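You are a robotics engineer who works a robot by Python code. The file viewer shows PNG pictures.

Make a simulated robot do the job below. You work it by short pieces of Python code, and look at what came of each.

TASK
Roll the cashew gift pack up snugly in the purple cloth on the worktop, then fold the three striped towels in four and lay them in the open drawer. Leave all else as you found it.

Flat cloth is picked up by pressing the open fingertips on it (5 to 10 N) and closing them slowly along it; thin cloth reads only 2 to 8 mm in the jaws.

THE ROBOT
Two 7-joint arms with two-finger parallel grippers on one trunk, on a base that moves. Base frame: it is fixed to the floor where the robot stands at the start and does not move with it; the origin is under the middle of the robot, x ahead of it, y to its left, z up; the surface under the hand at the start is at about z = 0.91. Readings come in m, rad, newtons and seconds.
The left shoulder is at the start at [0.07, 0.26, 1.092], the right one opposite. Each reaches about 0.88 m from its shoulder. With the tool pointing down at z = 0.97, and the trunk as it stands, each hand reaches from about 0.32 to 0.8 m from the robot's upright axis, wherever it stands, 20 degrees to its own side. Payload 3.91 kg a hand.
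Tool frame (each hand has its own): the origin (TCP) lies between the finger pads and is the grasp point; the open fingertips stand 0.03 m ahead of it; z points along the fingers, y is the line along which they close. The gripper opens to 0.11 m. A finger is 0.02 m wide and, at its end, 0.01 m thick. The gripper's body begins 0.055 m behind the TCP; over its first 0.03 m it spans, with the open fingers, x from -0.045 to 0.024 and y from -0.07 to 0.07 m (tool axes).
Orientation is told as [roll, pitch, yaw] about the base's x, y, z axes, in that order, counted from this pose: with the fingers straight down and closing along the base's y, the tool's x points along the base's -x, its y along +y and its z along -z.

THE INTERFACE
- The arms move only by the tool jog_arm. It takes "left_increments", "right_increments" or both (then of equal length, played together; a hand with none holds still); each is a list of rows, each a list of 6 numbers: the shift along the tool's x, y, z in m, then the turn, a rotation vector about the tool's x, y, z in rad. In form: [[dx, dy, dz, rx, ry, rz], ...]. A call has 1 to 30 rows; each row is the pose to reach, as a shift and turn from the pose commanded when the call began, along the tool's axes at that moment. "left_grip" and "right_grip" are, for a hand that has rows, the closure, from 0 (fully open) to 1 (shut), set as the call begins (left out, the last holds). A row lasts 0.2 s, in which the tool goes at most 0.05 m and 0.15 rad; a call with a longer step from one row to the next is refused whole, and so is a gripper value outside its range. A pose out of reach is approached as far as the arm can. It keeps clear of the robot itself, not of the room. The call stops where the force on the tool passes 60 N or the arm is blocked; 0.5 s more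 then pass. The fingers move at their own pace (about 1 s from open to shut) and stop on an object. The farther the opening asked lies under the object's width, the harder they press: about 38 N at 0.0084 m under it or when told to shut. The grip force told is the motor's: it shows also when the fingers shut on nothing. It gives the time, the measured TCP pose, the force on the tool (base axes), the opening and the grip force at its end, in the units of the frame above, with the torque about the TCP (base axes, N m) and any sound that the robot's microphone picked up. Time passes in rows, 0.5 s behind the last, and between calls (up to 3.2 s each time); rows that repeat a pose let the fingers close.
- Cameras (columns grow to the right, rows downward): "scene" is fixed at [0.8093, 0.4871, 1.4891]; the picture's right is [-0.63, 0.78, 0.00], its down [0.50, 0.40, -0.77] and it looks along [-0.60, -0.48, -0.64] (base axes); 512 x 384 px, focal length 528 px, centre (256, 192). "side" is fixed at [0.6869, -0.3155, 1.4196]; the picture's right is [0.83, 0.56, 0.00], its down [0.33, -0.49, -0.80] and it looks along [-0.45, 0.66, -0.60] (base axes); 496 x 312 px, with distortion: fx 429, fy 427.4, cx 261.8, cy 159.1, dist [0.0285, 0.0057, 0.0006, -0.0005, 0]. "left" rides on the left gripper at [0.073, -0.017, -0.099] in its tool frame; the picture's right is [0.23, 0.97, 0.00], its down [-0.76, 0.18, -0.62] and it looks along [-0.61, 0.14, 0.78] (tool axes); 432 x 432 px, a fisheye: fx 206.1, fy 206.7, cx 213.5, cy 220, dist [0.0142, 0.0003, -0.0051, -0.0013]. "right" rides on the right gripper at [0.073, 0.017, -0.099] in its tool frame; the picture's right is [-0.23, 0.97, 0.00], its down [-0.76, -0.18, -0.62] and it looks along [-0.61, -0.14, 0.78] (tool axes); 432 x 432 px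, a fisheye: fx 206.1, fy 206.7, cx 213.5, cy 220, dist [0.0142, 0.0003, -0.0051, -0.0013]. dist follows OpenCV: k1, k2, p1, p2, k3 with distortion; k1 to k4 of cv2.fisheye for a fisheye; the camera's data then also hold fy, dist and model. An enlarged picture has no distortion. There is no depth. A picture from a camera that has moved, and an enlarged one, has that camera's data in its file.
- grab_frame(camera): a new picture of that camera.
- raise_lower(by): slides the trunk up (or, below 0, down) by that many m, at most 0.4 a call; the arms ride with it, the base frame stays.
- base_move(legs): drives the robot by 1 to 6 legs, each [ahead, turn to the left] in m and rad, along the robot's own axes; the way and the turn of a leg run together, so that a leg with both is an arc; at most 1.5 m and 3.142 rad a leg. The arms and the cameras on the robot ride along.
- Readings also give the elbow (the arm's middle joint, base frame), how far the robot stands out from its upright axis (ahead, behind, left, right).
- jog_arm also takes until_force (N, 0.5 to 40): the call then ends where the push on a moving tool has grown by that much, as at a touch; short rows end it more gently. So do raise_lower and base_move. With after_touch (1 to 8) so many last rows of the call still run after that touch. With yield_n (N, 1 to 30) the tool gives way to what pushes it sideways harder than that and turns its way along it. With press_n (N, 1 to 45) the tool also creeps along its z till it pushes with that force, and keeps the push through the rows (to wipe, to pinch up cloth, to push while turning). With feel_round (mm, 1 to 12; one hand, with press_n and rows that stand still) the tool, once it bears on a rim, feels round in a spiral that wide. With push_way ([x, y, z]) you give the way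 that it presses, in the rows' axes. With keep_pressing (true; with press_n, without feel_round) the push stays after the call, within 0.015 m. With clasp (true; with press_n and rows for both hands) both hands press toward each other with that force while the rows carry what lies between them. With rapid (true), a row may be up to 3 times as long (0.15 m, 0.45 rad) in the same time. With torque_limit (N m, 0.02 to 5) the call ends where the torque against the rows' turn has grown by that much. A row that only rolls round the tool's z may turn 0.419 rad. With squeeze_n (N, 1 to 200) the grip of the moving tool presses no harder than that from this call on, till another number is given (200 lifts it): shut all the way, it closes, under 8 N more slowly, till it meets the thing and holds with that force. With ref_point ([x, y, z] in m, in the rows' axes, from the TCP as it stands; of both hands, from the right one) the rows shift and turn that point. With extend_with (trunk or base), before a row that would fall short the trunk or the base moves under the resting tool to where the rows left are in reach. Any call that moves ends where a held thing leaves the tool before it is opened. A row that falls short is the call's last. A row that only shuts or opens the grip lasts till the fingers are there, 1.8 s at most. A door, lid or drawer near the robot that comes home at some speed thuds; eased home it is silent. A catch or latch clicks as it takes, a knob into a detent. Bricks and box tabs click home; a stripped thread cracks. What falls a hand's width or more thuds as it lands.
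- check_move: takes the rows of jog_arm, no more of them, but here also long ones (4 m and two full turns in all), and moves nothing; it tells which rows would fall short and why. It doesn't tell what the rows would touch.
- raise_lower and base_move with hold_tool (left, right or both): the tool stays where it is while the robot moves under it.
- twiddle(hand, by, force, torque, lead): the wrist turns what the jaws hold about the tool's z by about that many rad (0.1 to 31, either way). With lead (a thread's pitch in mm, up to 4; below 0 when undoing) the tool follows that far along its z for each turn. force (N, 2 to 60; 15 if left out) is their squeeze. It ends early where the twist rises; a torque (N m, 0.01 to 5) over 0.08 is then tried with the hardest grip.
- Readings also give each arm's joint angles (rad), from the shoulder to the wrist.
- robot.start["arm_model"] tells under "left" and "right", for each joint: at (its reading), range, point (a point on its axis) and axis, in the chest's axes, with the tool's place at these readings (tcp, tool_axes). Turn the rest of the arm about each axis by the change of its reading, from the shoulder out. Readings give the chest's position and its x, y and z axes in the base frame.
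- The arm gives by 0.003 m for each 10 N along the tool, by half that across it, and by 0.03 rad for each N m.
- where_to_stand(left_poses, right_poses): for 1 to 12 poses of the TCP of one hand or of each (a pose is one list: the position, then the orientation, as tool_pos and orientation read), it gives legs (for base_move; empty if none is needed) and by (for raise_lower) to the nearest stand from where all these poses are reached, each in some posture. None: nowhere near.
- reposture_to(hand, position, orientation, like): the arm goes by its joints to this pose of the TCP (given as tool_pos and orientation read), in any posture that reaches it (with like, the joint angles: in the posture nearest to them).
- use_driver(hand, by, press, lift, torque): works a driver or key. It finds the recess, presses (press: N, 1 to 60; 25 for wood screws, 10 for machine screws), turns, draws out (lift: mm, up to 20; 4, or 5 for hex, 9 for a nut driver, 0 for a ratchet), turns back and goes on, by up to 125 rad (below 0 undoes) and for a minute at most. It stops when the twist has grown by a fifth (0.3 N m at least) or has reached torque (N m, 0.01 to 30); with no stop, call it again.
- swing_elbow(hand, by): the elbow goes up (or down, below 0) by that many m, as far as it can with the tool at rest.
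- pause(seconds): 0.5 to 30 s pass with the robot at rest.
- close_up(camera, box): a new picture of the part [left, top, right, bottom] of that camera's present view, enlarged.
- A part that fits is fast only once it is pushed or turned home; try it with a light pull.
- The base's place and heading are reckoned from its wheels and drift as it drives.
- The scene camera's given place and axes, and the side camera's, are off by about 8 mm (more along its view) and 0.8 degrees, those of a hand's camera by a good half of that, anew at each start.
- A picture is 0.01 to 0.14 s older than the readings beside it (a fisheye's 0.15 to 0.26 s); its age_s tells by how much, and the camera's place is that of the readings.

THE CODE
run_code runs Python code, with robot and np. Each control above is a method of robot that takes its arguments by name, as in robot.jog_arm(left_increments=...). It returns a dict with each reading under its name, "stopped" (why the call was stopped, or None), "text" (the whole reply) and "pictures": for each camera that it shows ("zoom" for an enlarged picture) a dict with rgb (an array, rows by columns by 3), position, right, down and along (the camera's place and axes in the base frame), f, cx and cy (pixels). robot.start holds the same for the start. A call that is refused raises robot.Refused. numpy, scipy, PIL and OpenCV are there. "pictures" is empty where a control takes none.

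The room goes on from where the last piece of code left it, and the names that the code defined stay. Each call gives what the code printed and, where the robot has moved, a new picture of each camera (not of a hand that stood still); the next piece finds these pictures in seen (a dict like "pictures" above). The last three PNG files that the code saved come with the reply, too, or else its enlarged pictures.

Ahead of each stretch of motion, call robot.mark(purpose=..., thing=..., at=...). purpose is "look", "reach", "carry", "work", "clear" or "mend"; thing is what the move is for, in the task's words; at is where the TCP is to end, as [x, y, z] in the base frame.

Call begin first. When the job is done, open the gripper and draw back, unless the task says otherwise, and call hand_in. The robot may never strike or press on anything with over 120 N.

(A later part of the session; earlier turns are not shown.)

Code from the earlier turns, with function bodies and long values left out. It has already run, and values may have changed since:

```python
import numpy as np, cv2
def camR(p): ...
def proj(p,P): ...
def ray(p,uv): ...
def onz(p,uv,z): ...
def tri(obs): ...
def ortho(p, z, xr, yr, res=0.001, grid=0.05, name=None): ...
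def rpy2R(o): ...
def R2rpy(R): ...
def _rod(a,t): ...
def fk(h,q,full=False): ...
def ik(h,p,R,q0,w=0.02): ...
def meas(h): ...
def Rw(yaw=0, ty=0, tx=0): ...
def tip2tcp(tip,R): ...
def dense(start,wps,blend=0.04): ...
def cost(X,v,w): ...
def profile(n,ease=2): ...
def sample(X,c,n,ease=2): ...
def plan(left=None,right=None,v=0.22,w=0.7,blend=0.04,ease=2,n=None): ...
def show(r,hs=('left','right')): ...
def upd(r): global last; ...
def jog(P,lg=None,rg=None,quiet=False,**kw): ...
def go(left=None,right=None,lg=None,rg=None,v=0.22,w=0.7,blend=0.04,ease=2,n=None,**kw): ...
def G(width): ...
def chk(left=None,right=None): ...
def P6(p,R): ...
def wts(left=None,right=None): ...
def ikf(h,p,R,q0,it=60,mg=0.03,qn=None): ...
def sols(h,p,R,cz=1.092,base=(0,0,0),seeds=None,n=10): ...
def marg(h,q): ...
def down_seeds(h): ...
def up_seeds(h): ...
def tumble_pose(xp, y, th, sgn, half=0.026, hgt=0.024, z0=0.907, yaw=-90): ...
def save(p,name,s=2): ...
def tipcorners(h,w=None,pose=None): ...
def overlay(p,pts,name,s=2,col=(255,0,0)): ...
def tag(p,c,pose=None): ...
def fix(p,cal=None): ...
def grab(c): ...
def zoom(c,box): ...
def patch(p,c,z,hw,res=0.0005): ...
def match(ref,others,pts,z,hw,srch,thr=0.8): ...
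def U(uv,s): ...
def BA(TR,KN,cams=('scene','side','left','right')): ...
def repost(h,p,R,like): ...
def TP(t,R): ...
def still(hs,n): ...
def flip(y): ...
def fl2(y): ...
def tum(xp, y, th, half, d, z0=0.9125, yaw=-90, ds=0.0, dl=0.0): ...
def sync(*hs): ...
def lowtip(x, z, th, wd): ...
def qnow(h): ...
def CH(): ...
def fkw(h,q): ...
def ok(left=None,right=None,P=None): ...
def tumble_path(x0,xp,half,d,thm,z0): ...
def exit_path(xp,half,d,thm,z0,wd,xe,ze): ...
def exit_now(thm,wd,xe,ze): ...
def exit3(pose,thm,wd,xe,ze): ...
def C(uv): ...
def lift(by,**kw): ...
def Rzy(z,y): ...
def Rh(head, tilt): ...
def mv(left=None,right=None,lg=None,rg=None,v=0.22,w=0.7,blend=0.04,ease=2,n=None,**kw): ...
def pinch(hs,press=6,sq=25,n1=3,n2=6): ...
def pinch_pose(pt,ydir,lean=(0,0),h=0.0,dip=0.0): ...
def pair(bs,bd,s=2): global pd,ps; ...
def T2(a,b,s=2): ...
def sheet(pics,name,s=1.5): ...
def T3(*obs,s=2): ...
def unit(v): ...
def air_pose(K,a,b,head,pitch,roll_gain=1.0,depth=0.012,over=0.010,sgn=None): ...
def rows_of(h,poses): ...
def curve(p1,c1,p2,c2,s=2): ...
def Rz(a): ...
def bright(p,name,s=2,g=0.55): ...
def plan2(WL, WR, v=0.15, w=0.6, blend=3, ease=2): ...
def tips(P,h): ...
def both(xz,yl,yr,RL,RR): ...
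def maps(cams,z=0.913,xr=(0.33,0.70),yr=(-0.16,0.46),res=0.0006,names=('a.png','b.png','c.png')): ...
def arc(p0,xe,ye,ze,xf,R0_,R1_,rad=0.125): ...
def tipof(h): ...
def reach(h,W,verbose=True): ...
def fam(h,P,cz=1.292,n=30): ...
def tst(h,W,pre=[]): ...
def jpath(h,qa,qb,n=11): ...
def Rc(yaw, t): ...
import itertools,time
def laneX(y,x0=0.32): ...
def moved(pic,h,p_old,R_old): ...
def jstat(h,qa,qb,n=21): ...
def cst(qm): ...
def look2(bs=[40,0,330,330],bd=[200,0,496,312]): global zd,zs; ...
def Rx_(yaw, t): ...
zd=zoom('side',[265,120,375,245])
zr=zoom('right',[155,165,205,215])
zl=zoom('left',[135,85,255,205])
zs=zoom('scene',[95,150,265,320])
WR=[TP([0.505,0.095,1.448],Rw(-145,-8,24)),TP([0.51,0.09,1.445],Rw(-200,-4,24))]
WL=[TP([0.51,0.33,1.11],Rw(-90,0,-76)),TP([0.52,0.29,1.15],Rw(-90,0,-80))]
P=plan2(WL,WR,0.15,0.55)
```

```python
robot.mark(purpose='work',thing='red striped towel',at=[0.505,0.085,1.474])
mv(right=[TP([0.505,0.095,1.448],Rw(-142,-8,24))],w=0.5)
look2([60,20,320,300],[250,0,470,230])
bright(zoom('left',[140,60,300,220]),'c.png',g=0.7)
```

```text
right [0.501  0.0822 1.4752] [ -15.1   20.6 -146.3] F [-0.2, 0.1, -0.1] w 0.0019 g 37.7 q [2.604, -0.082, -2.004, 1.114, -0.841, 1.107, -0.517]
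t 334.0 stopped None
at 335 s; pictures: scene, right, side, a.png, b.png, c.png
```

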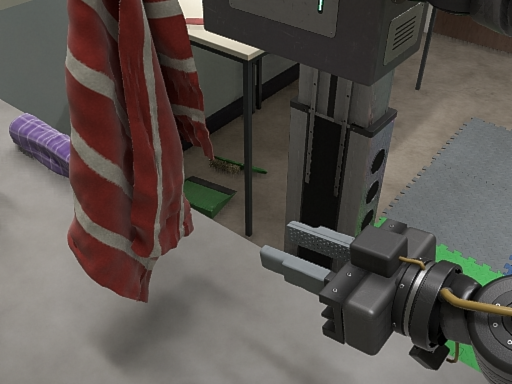

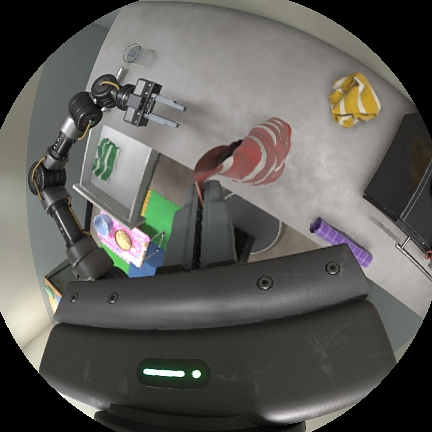

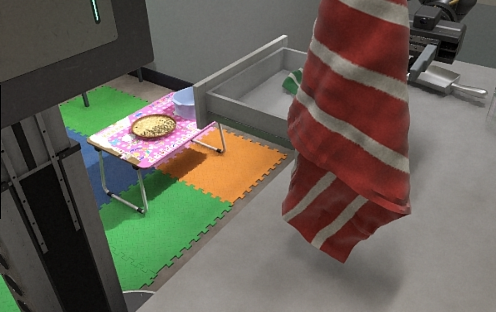

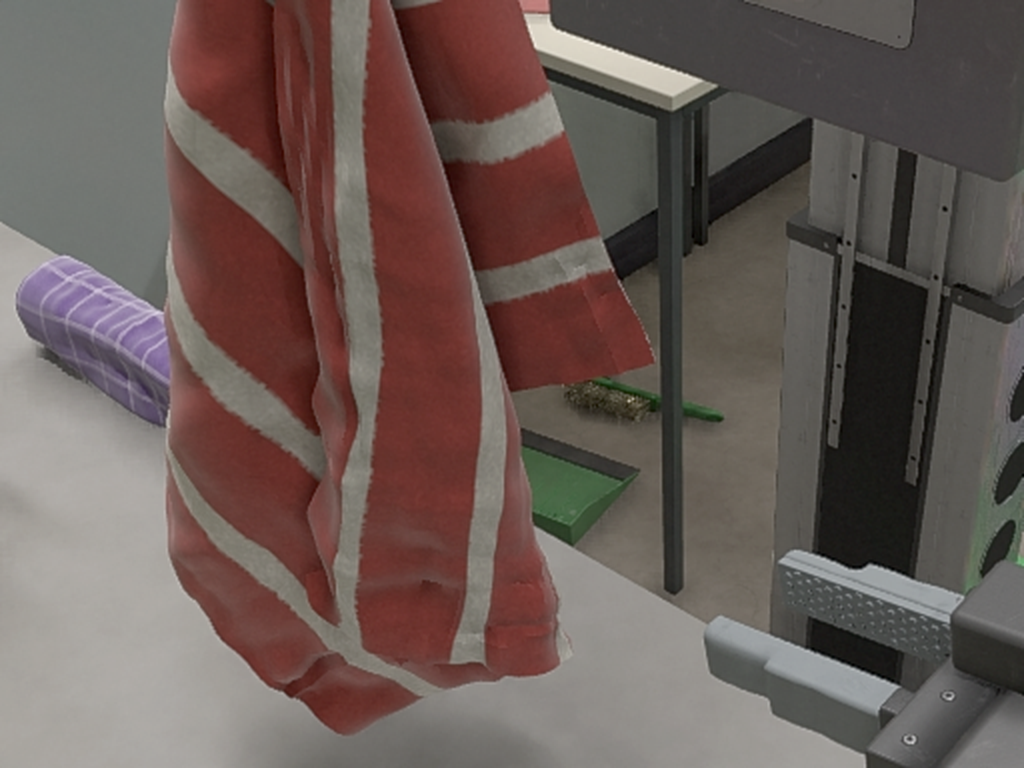

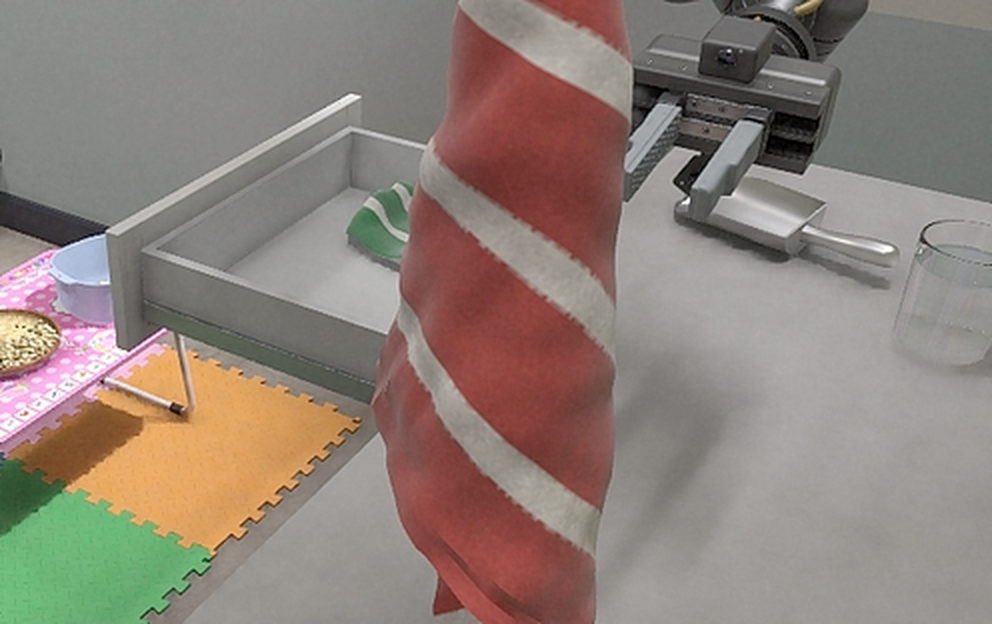

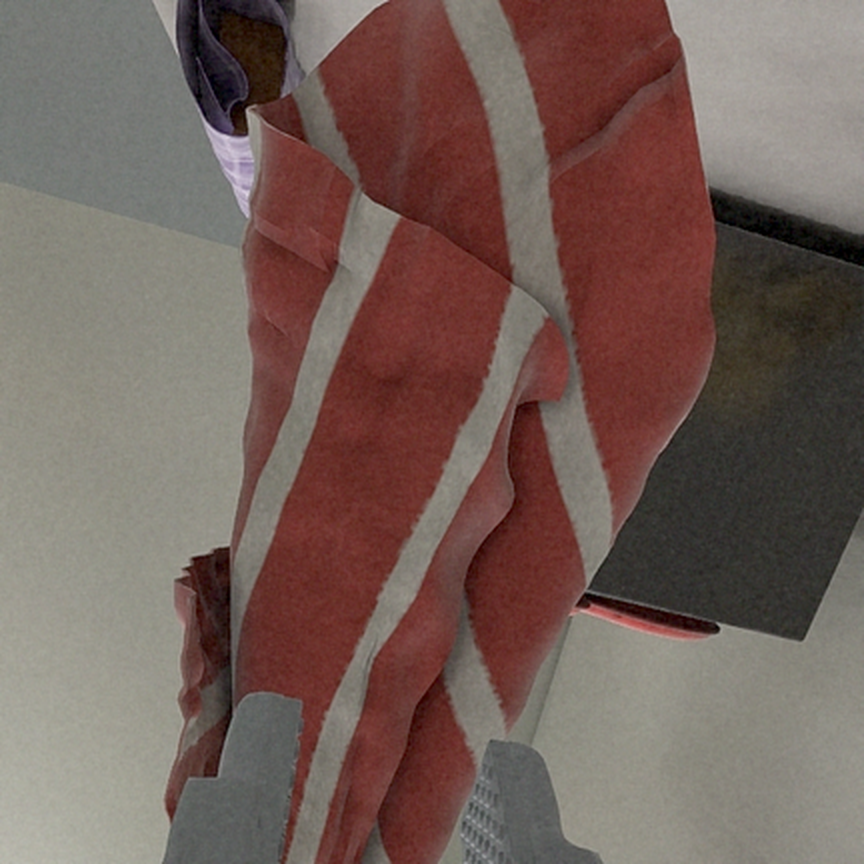

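```python
zs=zoom('scene',[140,70,260,190]); zl=zoom('left',[145,140,225,220]); bright(zs,'a.png',g=0.6); bright(zl,'b.png',g=0.55)
bright(zoom('right',[170,100,310,240]),'c.png',g=0.7)
```

```text
at 338 s; pictures: a.png, b.png, c.png
```

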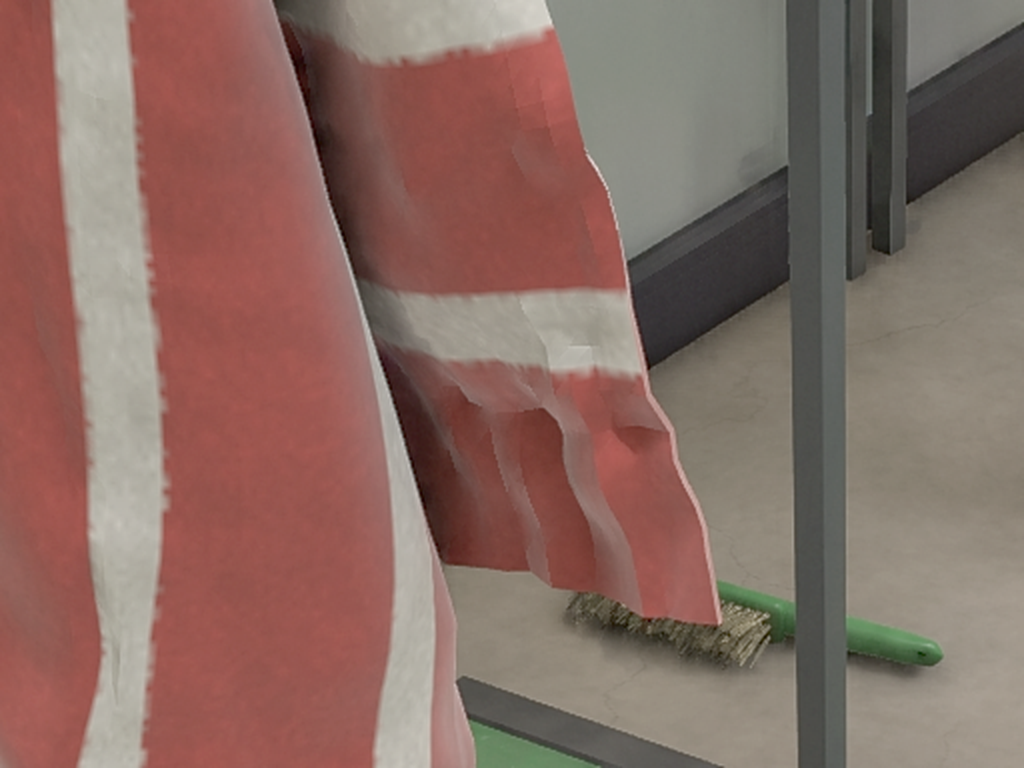

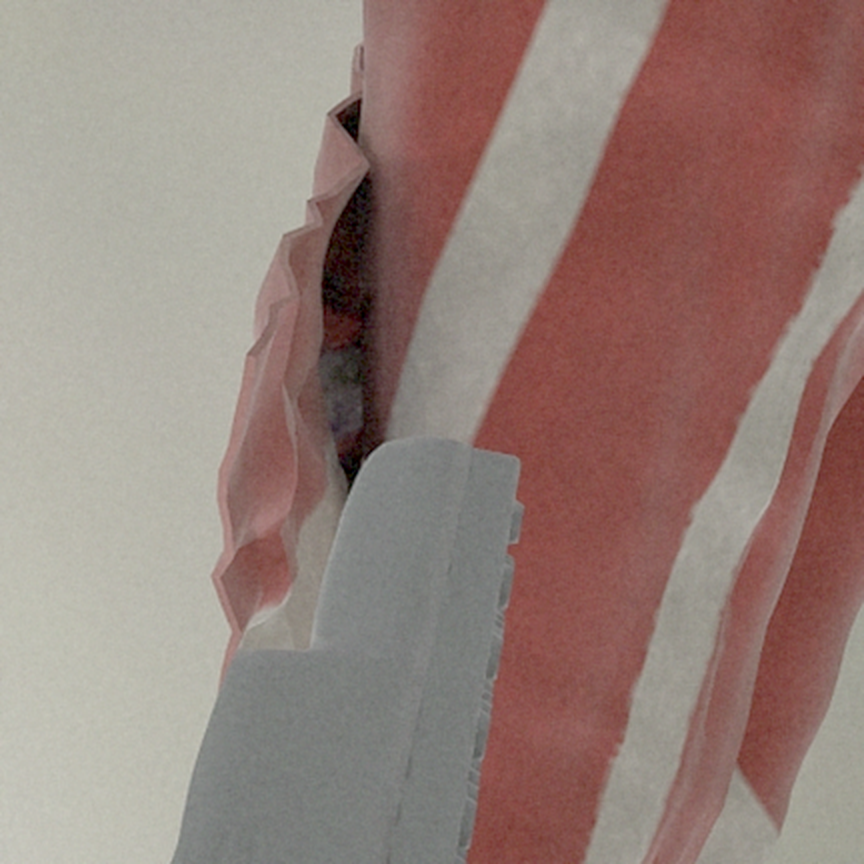

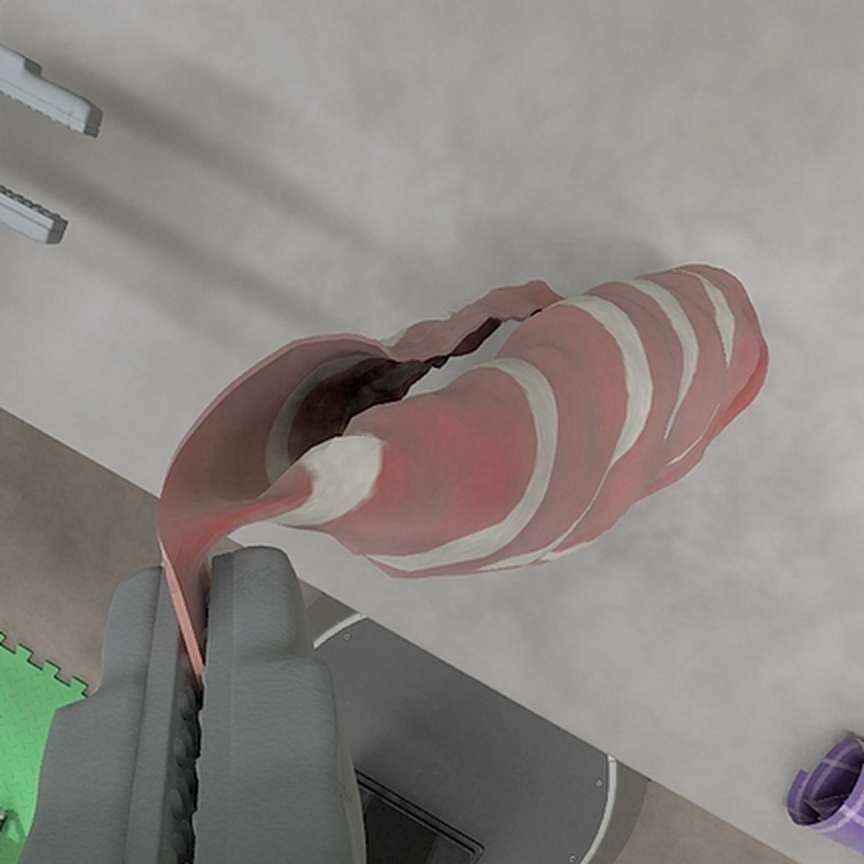

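```python
K=T3((zs,(721,624)),(zl,(249,355)))
A1=T3((zs,(672,432)),(zl,(214,578)))
A2=T3((zs,(643,376)),(zl,(236,635)))
Bc=curve(zs,[(645,617),(550,586),(530,571),(445,563)],zl,[(249,355),(272,305),(292,295),(284,236),(312,225),(309,200),(325,205),(368,165),(330,115),(362,92)])
print(np.linalg.norm(A2-K))
Lb=curve(zl,[(365,50),(375,250),(385,430)],zs,[(470,760),(455,620),(430,520),(380,330),(330,170),(280,20)])
```

```text
[0.4731 0.1938 1.1651] [0.0006 0.0006]
[0.4703 0.1823 1.1972] [0.0008 0.0008]
[0.4726 0.1779 1.2067] [0.0001 0.0001]
(645, 617) [287. 255.] [0.4733 0.1762 1.1579] 0.0
(550, 586) [324. 205.] [0.4748 0.1555 1.1557] 0.0001
(530, 571) [327. 203.] [0.4745 0.1507 1.1566] 0.0001
(445, 563) [349. 101.] [0.4734 0.1282 1.1473] 0.0
0.044475827541927616
(365, 50) [450. 600.] [0.4747 0.1297 1.1403] 0.0002
(375, 250) [425. 501.] [0.4797 0.1314 1.1657] 0.0
(385, 430) [397. 395.] [0.4846 0.1326 1.1906] 0.0
at 338 s; pictures: none, as the robot has not moved
```

```python
Rg=Rw(-90,0,-87); tipg=np.array([0.4735,0.169,1.1715])
robot.mark(purpose='reach',thing='red striped towel',at=list(tip2tcp(tipg,Rg)))
mv(left=[TP([0.475,0.232,1.172],Rg),TP(tipg,Rg)],lg=G(0.028),v=0.11,blend=0.025)
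bright(zoom('left',[160,130,270,240]),'a.png',g=0.55); bright(zoom('scene',[140,70,280,200]),'b.png',g=0.6)
```

```text
left [0.4737 0.1977 1.1724] [ -4.6 -86.9 -85.4] F [0.9, -0.4, 3.0] w 0.0275 g 0.1 q [1.372, 1.145, -1.655, 1.963, -0.024, 0.738, 1.285]
t 340.3 stopped None
at 340 s; pictures: scene, left, side, a.png, b.png
```

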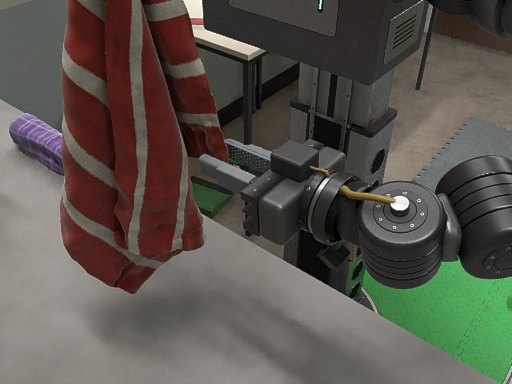

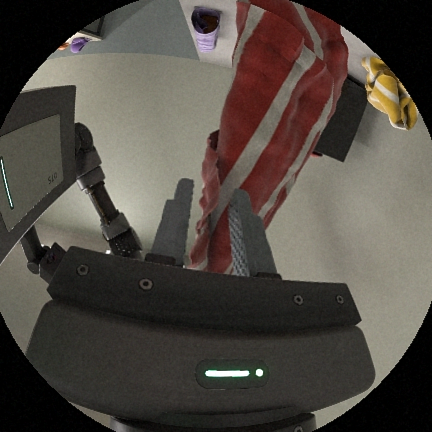

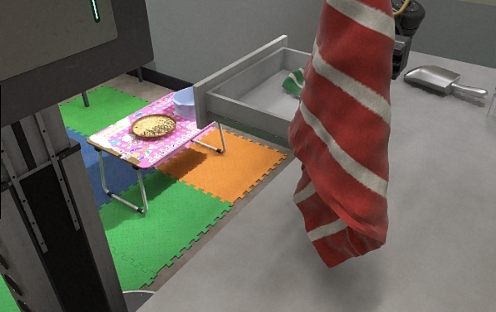

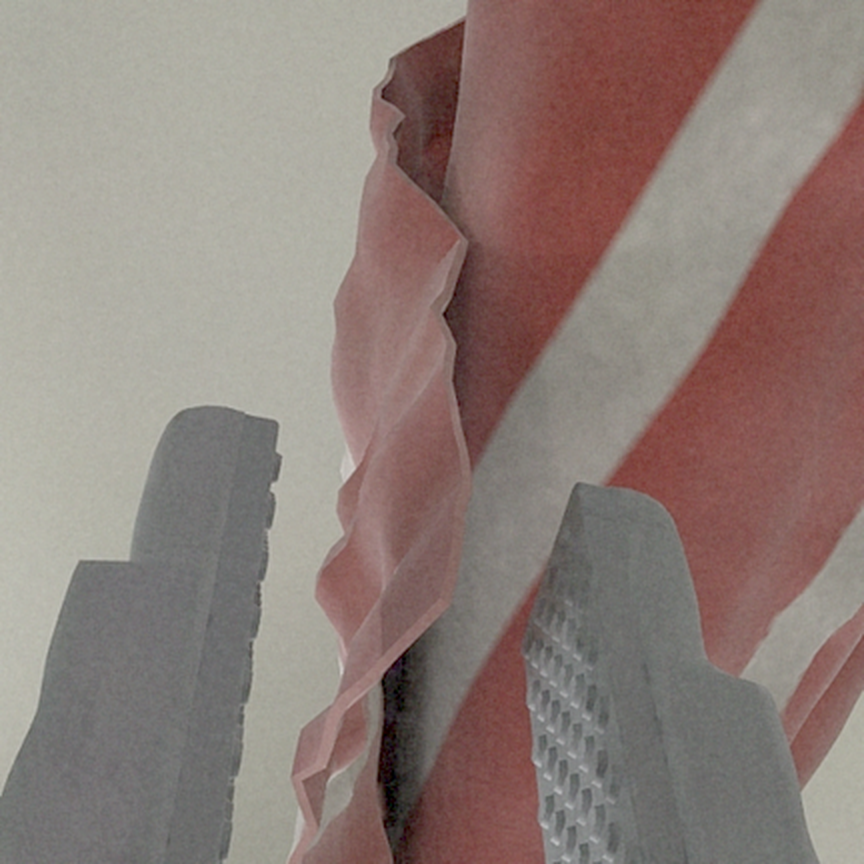

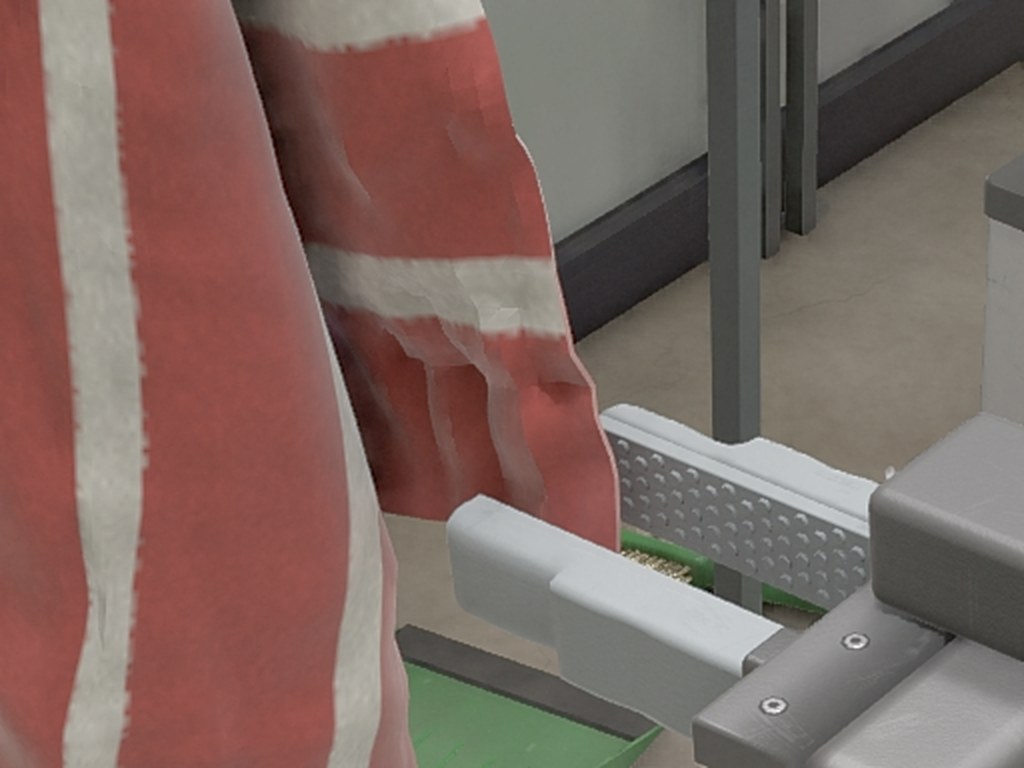

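```python
robot.mark(purpose='work',thing='red striped towel',at=[0.56,0.36,1.44])
r=jog(still(['left'],1),lg=1)
assert r['left_width']>0.001
WL=[TP([0.485,0.235,1.24],Rw(-90,0,-72)),TP([0.53,0.315,1.34],Rw(-90,0,-50)),TP([0.58,0.352,1.40],Rw(-90,-3,-34))]
WR=[TP([0.515,0.09,1.44],Rw(-185,-5,30)),TP([0.545,0.08,1.42],Rw(-230,-3,40)),TP([0.58,0.075,1.40],Rw(-270,-3,50))]
P=plan2(WL,WR,0.16,0.65)
print([float(round(np.linalg.norm((a[0]+0.03*a[1][:,2])-(b[0]+0.03*b[1][:,2])),3)) for a,b in zip(P['left'],P['right'])])
if ok(P=P): jog(P)
bright(grab('left'),'a.png',g=0.7); bright(grab('right'),'b.png',g=0.7)
```

```text
left [0.4741 0.1983 1.1721] [ -4.7 -86.9 -85.4] F [1.1, -0.4, 2.9] w 0.0019 g 37.9 q [1.372, 1.145, -1.655, 1.962, -0.024, 0.74, 1.283]
t 341.1 stopped None
[0.285, 0.279, 0.271, 0.264, 0.258, 0.253, 0.248, 0.242, 0.238, 0.237, 0.238, 0.241, 0.246, 0.25, 0.254, 0.258, 0.263, 0.27, 0.274, 0.277]
left hand would fall short: row 18, 19, 20 (row 18: joint 3 at its end (1 is at the shoulder); short by 0.012 m and 0.035 rad; another posture of the arm reaches the last pose; with extend_with the robot looks for a place from which the rows are in reach)
at 342 s; pictures: scene, left, side, a.png, b.png
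```

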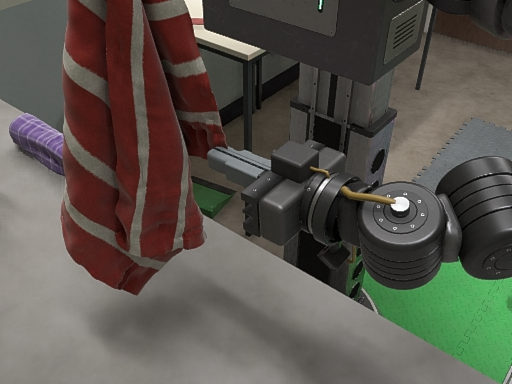

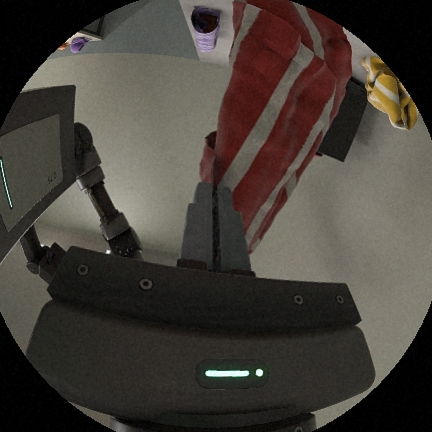

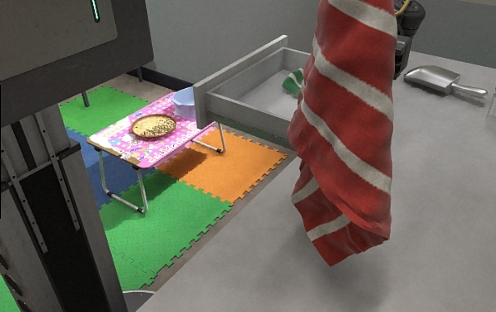

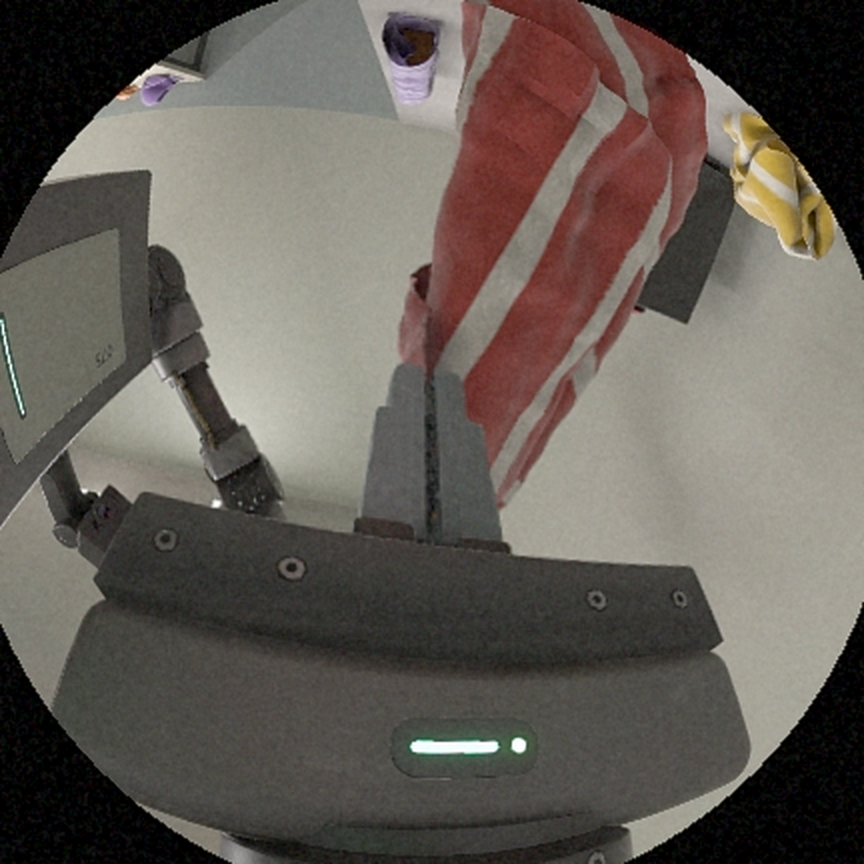

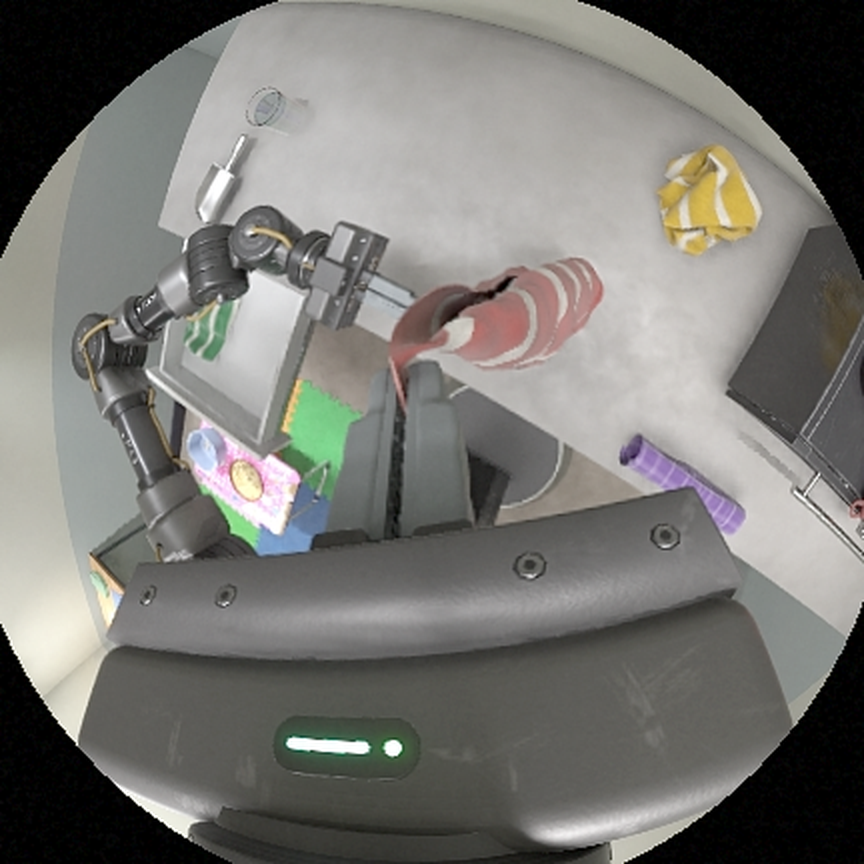

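```python
def tst2(WL,WR):
    r=robot.check_move(left_increments=rows_of('left',WL),right_increments=rows_of('right',WR)); t=r['text']
    return 'OK' if 'every row is in reach' in t else t[:170]
def laypath(yl,yr,tl,fl,x0=0.69):
    pts=[(0.58,1.40,1),(x0,1.36,1),(x0-0.14,1.315,1),(x0-0.22,1.22,0.7),(x0-0.29,1.12,0.4),(x0-0.19,1.11,0.2),(x0-0.09,1.03,0),(x0-0.04,0.925,0)]
    L=[TP([x,yl,z],Rw(-90,-fl*k-(5 if x>0.62 else 0),-(25+(tl-25)*k))) for x,z,k in pts]
    R=[TP([x,yr,z],Rw(-270,-(12 if x>0.62 else 3),36+14*k)) for x,z,k in pts]
    return L,R
for yl,tl,fl in itertools.product((0.34,0.30),(34,48),(3,18)):
    yr=yl-0.28; L,R=laypath(yl,yr,tl,fl)
    print(yl,tl,fl,tst2([WL[0],TP([0.53,yl-0.035,1.34],Rw(-90,-fl/2,-55))]+L,WR[:2]+R))
```

```text
0.34 34 3 left hand would fall short: row 3, 4, 5 (row 3: joint 3 at its end (1 is at the shoulder); short by 0.017 m and 0.07 rad; another posture of the arm reaches the last pose
0.34 34 18 OK
0.34 48 3 OK
0.34 48 18 OK
0.3 34 3 left hand would fall short: row 4 (row 4: joint 3 at its end (1 is at the shoulder); short by 0.058 m and 0.052 rad; another posture of the arm reaches the last pose; wit
0.3 34 18 OK
0.3 48 3 OK
0.3 48 18 OK
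at 342 s; pictures: scene, side
```

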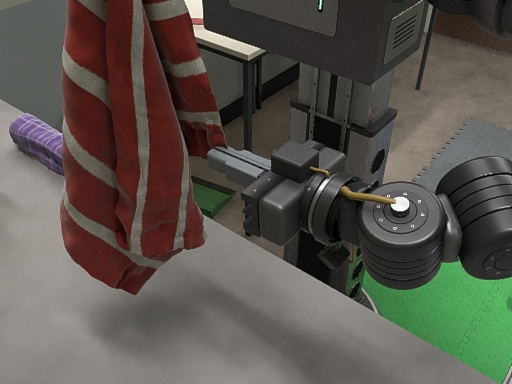

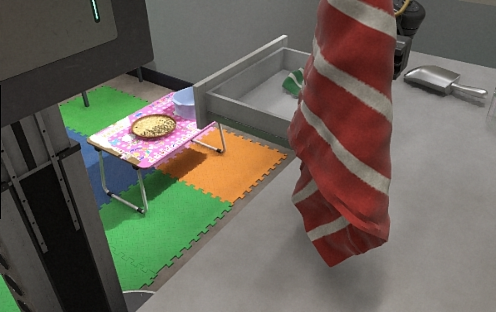

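```python
robot.mark(purpose='work',thing='red striped towel',at=[0.63,0.36,1.41])
WL=[TP([0.49,0.235,1.24],Rw(-90,-2,-72)),TP([0.55,0.305,1.34],Rw(-90,-8,-55)),TP([0.64,0.342,1.39],Rw(-90,-14,-43))]
WR=[TP([0.52,0.085,1.44],Rw(-185,-5,30)),TP([0.565,0.07,1.415],Rw(-230,-6,40)),TP([0.64,0.062,1.39],Rw(-270,-10,50))]
P=plan2(WL,WR,0.16,0.65)
print([float(round(np.linalg.norm((a[0]+0.03*a[1][:,2])-(b[0]+0.03*b[1][:,2])),3)) for a,b in zip(P['left'],P['right'])])
if ok(P=P): jog(P)
bright(grab('left'),'a.png',g=0.7); bright(grab('right'),'b.png',g=0.7)
```

```text
[0.285, 0.279, 0.271, 0.265, 0.259, 0.255, 0.25, 0.244, 0.24, 0.237, 0.238, 0.24, 0.245, 0.25, 0.254, 0.259, 0.265, 0.272, 0.277, 0.28]
left [0.6335 0.36   1.4108] [ 13.9 -42.7 -90.2] F [0.7, -0.7, 1.2] w 0.0019 g 38.4 q [2.381, 0.585, -2.335, 0.876, -1.063, 1.3, 0.738]
right [0.6354 0.0388 1.4091] [ -9.7 -50.3  89.7] F [0.2, 0.6, 0.1] w 0.0019 g 37.9 q [2.005, 0.143, -1.304, 0.955, -1.203, 0.51, 1.227]
t 346.6 stopped None
at 347 s; pictures: scene, right, left, side, a.png, b.png
```

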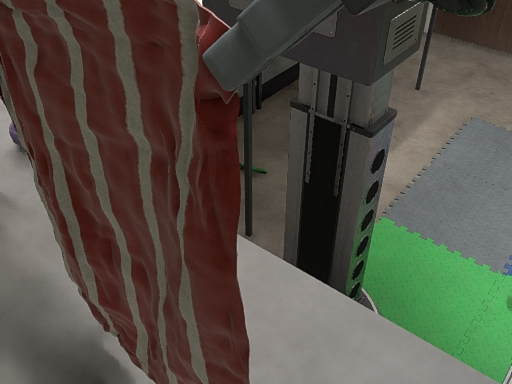

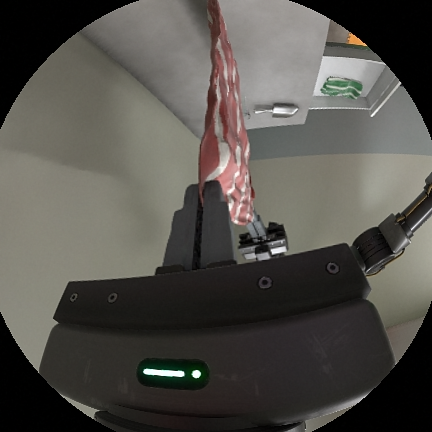

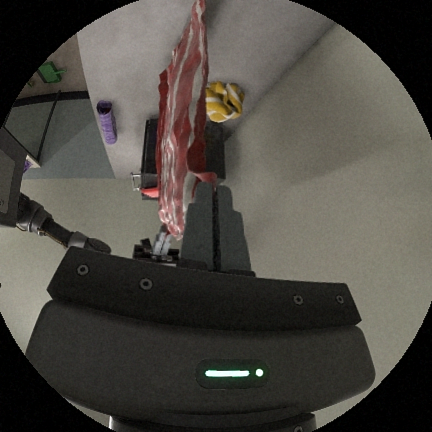

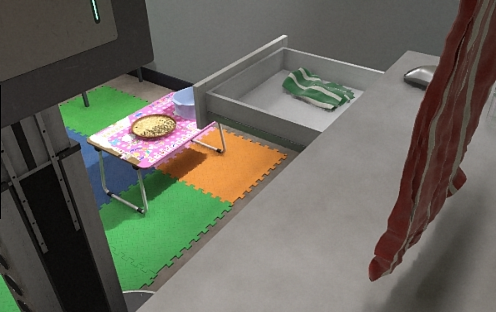

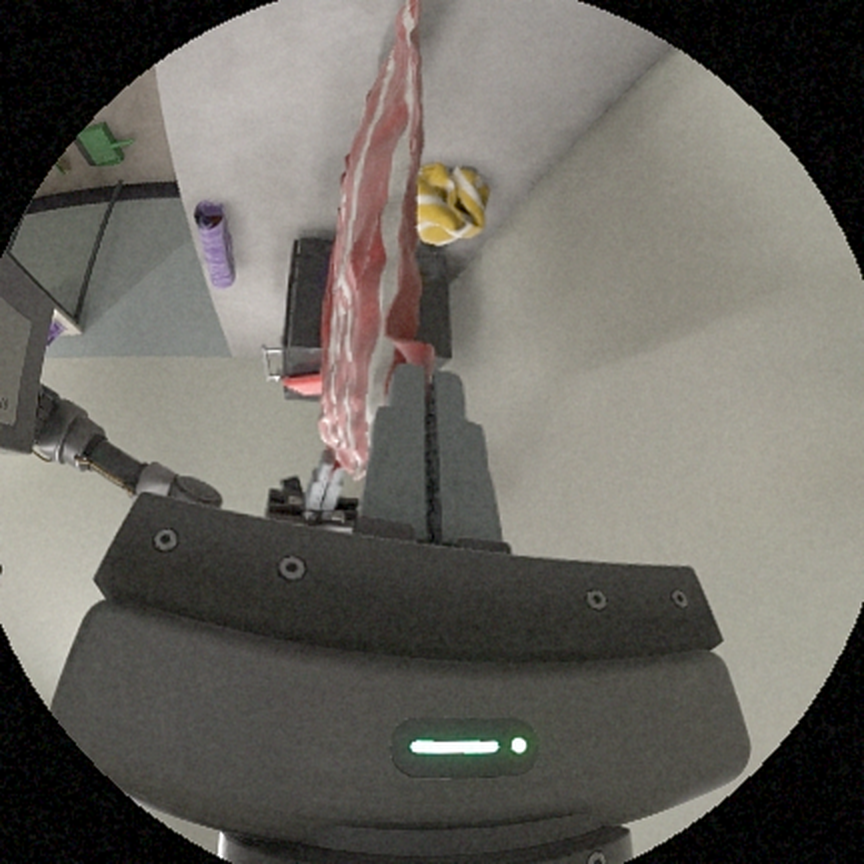

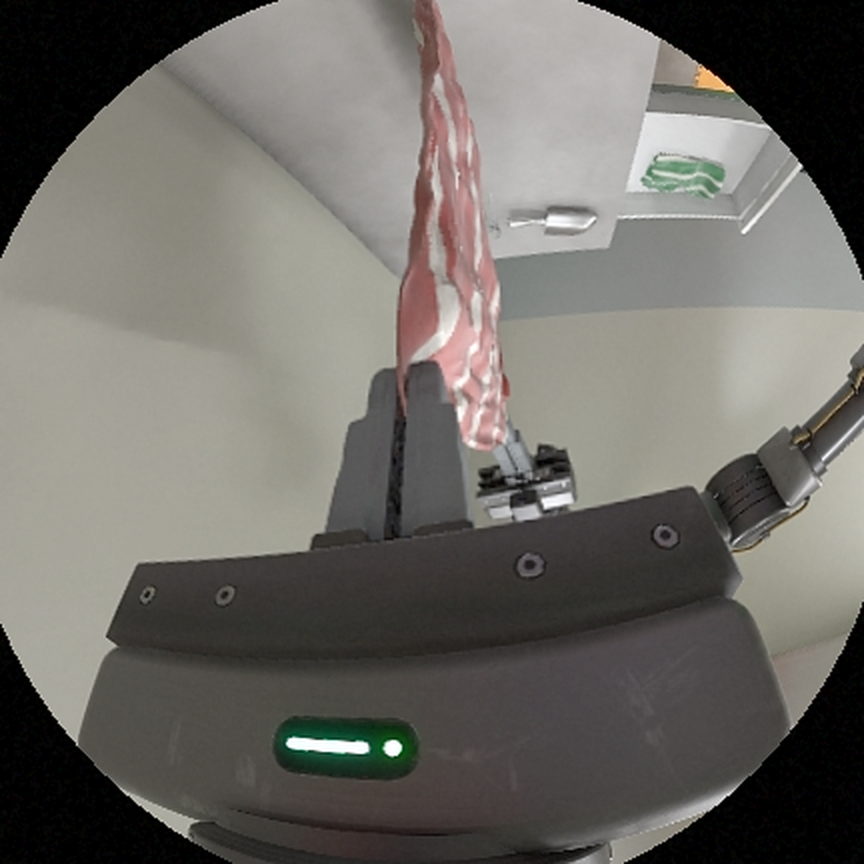

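```python
zd=zoom('side',[350,150,496,300]); zs=zoom('scene',[40,230,260,384]); bright(zd,'a.png',g=0.55); bright(zs,'b.png',g=0.55)
bright(zoom('left',[150,0,250,100]),'c.png',g=0.6)
for uv in [(372,280),(458,195),(465,178)]:
    for z in (0.95,0.97): print(uv,onz(grab('side'),uv,z).round(3))
```

```text
(372, 280) [0.6  0.08 0.95]
(372, 280) [0.604 0.064 0.97 ]
(458, 195) [0.649 0.325 0.95 ]
(458, 195) [0.651 0.298 0.97 ]
(465, 178) [0.647 0.379 0.95 ]
(465, 178) [0.649 0.349 0.97 ]
at 349 s; pictures: a.png, b.png, c.png
```

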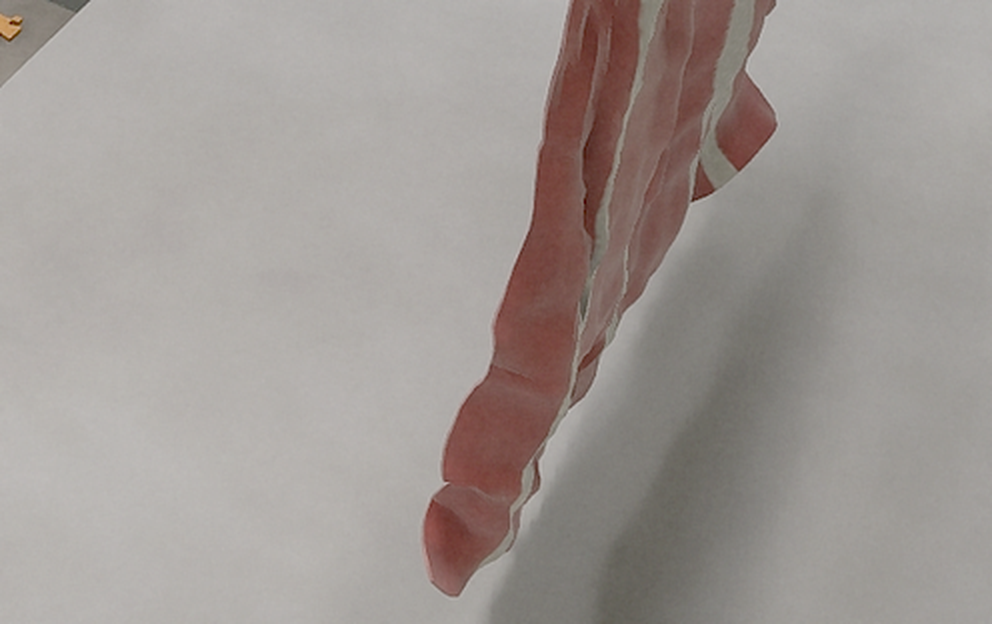

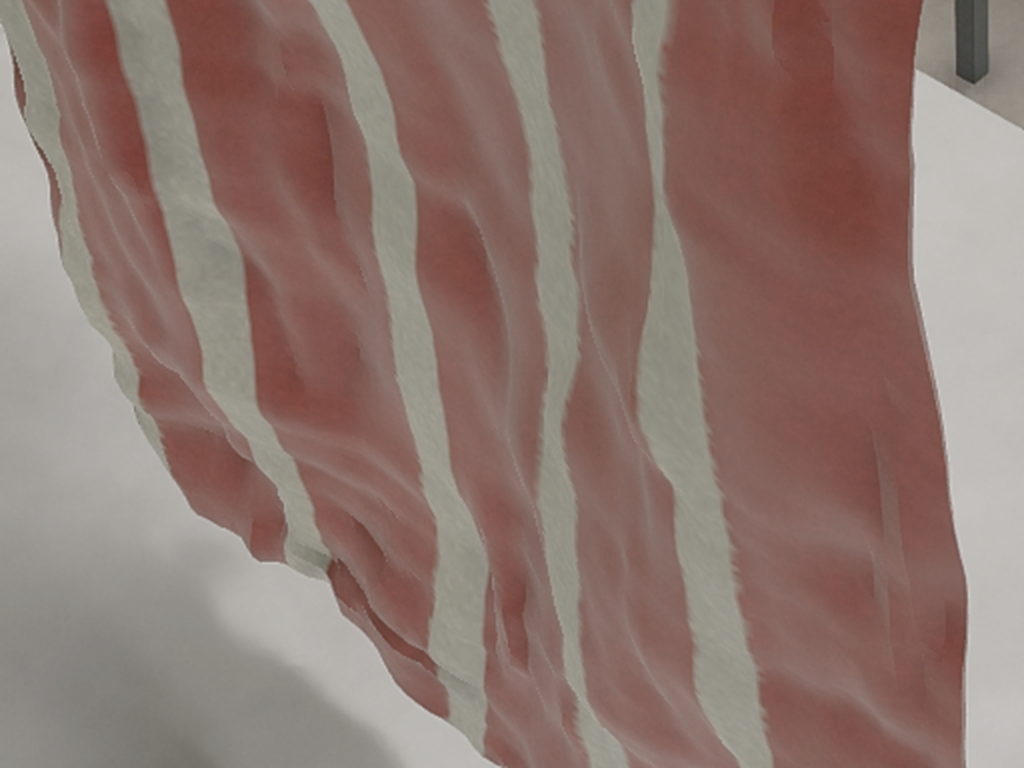

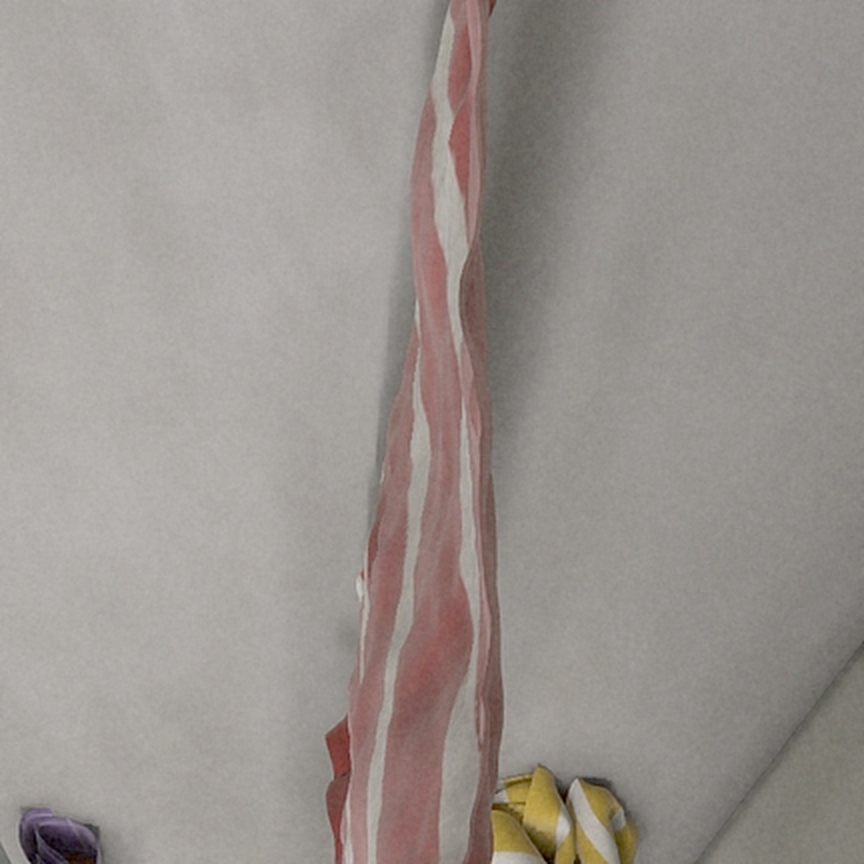

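```python
def sweep(yl,yr,xs=0.315,tl=45,tr=45,fl=0):
    pts=[(0.46,1.385,1,-8),(xs,1.36,1,fl),(xs,1.275,1,fl),(0.45,1.255,0.8,0),(0.56,1.20,0.5,0),(0.635,1.125,0.3,0),(0.54,1.11,0.1,0),(0.45,1.03,0,0),(0.41,0.925,0,0)]
    L=[TP([x,yl,z],Rw(-90,f,-(25+(tl-25)*k))) for x,z,k,f in pts]
    R=[TP([x,yr,z],Rw(-270,f,36+(tr-36)*k)) for x,z,k,f in pts]
    return L,R
for yl,tl,fl in itertools.product((0.34,0.28,0.22),(35,55),(0,-10,10)):
    print(yl,tl,fl,tst2(*sweep(yl,yl-0.28,0.315,tl,50,fl)))
```

```text
0.34 35 0 OK
0.34 35 -10 OK
0.34 35 10 left hand would fall short: row 2 (row 2: joint 1, 5 at its end (1 is at the shoulder); short by 0.01 m and 0.017 rad; another posture of the arm reaches the last pose; w
0.34 55 0 OK
0.34 55 -10 OK
0.34 55 10 OK
0.28 35 0 OK
0.28 35 -10 right hand would fall short: row 3 (row 3: joint 4 at its end (1 is at the shoulder); short by 0.049 m and 0.0 rad; another posture of the arm reaches the last pose; with
0.28 35 10 OK
0.28 55 0 OK
0.28 55 -10 right hand would fall short: row 3 (row 3: joint 4 at its end (1 is at the shoulder); short by 0.049 m and 0.0 rad; another posture of the arm reaches the last pose; with
0.28 55 10 OK
0.22 35 0 OK
0.22 35 -10 left hand would fall short: row 3 (row 3: joint 4 at its end (1 is at the shoulder); short by 0.019 m and 0.0 rad; another posture of the arm reaches the last pose; with 
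0.22 35 10 OK
0.22 55 0 OK
0.22 55 -10 left hand would fall short: row 3 (row 3: joint 4 at its end (1 is at the shoulder); short by 0.032 m and 0.0 rad; another posture of the arm reaches the last pose; with 
0.22 55 10 OK
at 349 s; pictures: scene, side
```

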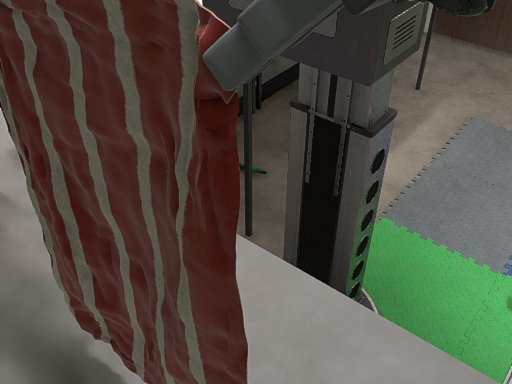

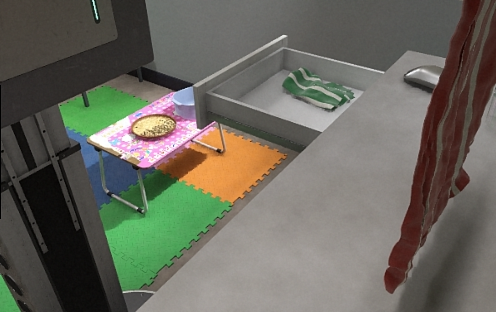

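```python
robot.mark(purpose='work',thing='red striped towel',at=[0.635,0.35,1.15])
yl,yr=0.335,0.052
pts=[(0.46,1.385,1,-8),(0.312,1.37,1,0),(0.308,1.275,1,0),(0.45,1.255,0.8,0),(0.56,1.205,0.5,0),(0.635,1.135,0.3,0)]
WL=[TP([x,yl,z],Rw(-90,f,-(24+18*k))) for x,z,k,f in pts]
WR=[TP([x,yr,z],Rw(-270,f,38+12*k)) for x,z,k,f in pts]
P=plan2(WL,WR,0.15,0.6); print(len(P['left']))
if ok(P=P): jog(P)
M=maps(['scene','side','right'],z=0.914,xr=(0.32,0.72),yr=(-0.04,0.42),res=0.0006)
```

```text
29
left [0.6354 0.3488 1.1606] [  0.  -29.2 -90.1] F [-0.1, -0.2, 1.0] w 0.0019 g 37.6 q [2.016, 0.618, -2.251, 1.082, -1.052, 0.958, 0.616]
right [0.6355 0.0324 1.1577] [ -0.2 -41.6  90.3] F [0.0, 0.0, 0.3] w 0.0019 g 37.9 q [1.642, 0.171, -1.428, 1.093, -1.126, 0.401, 1.051]
t 355.5 stopped None
at 356 s; pictures: scene, right, left, side, a.png, b.png, c.png
```

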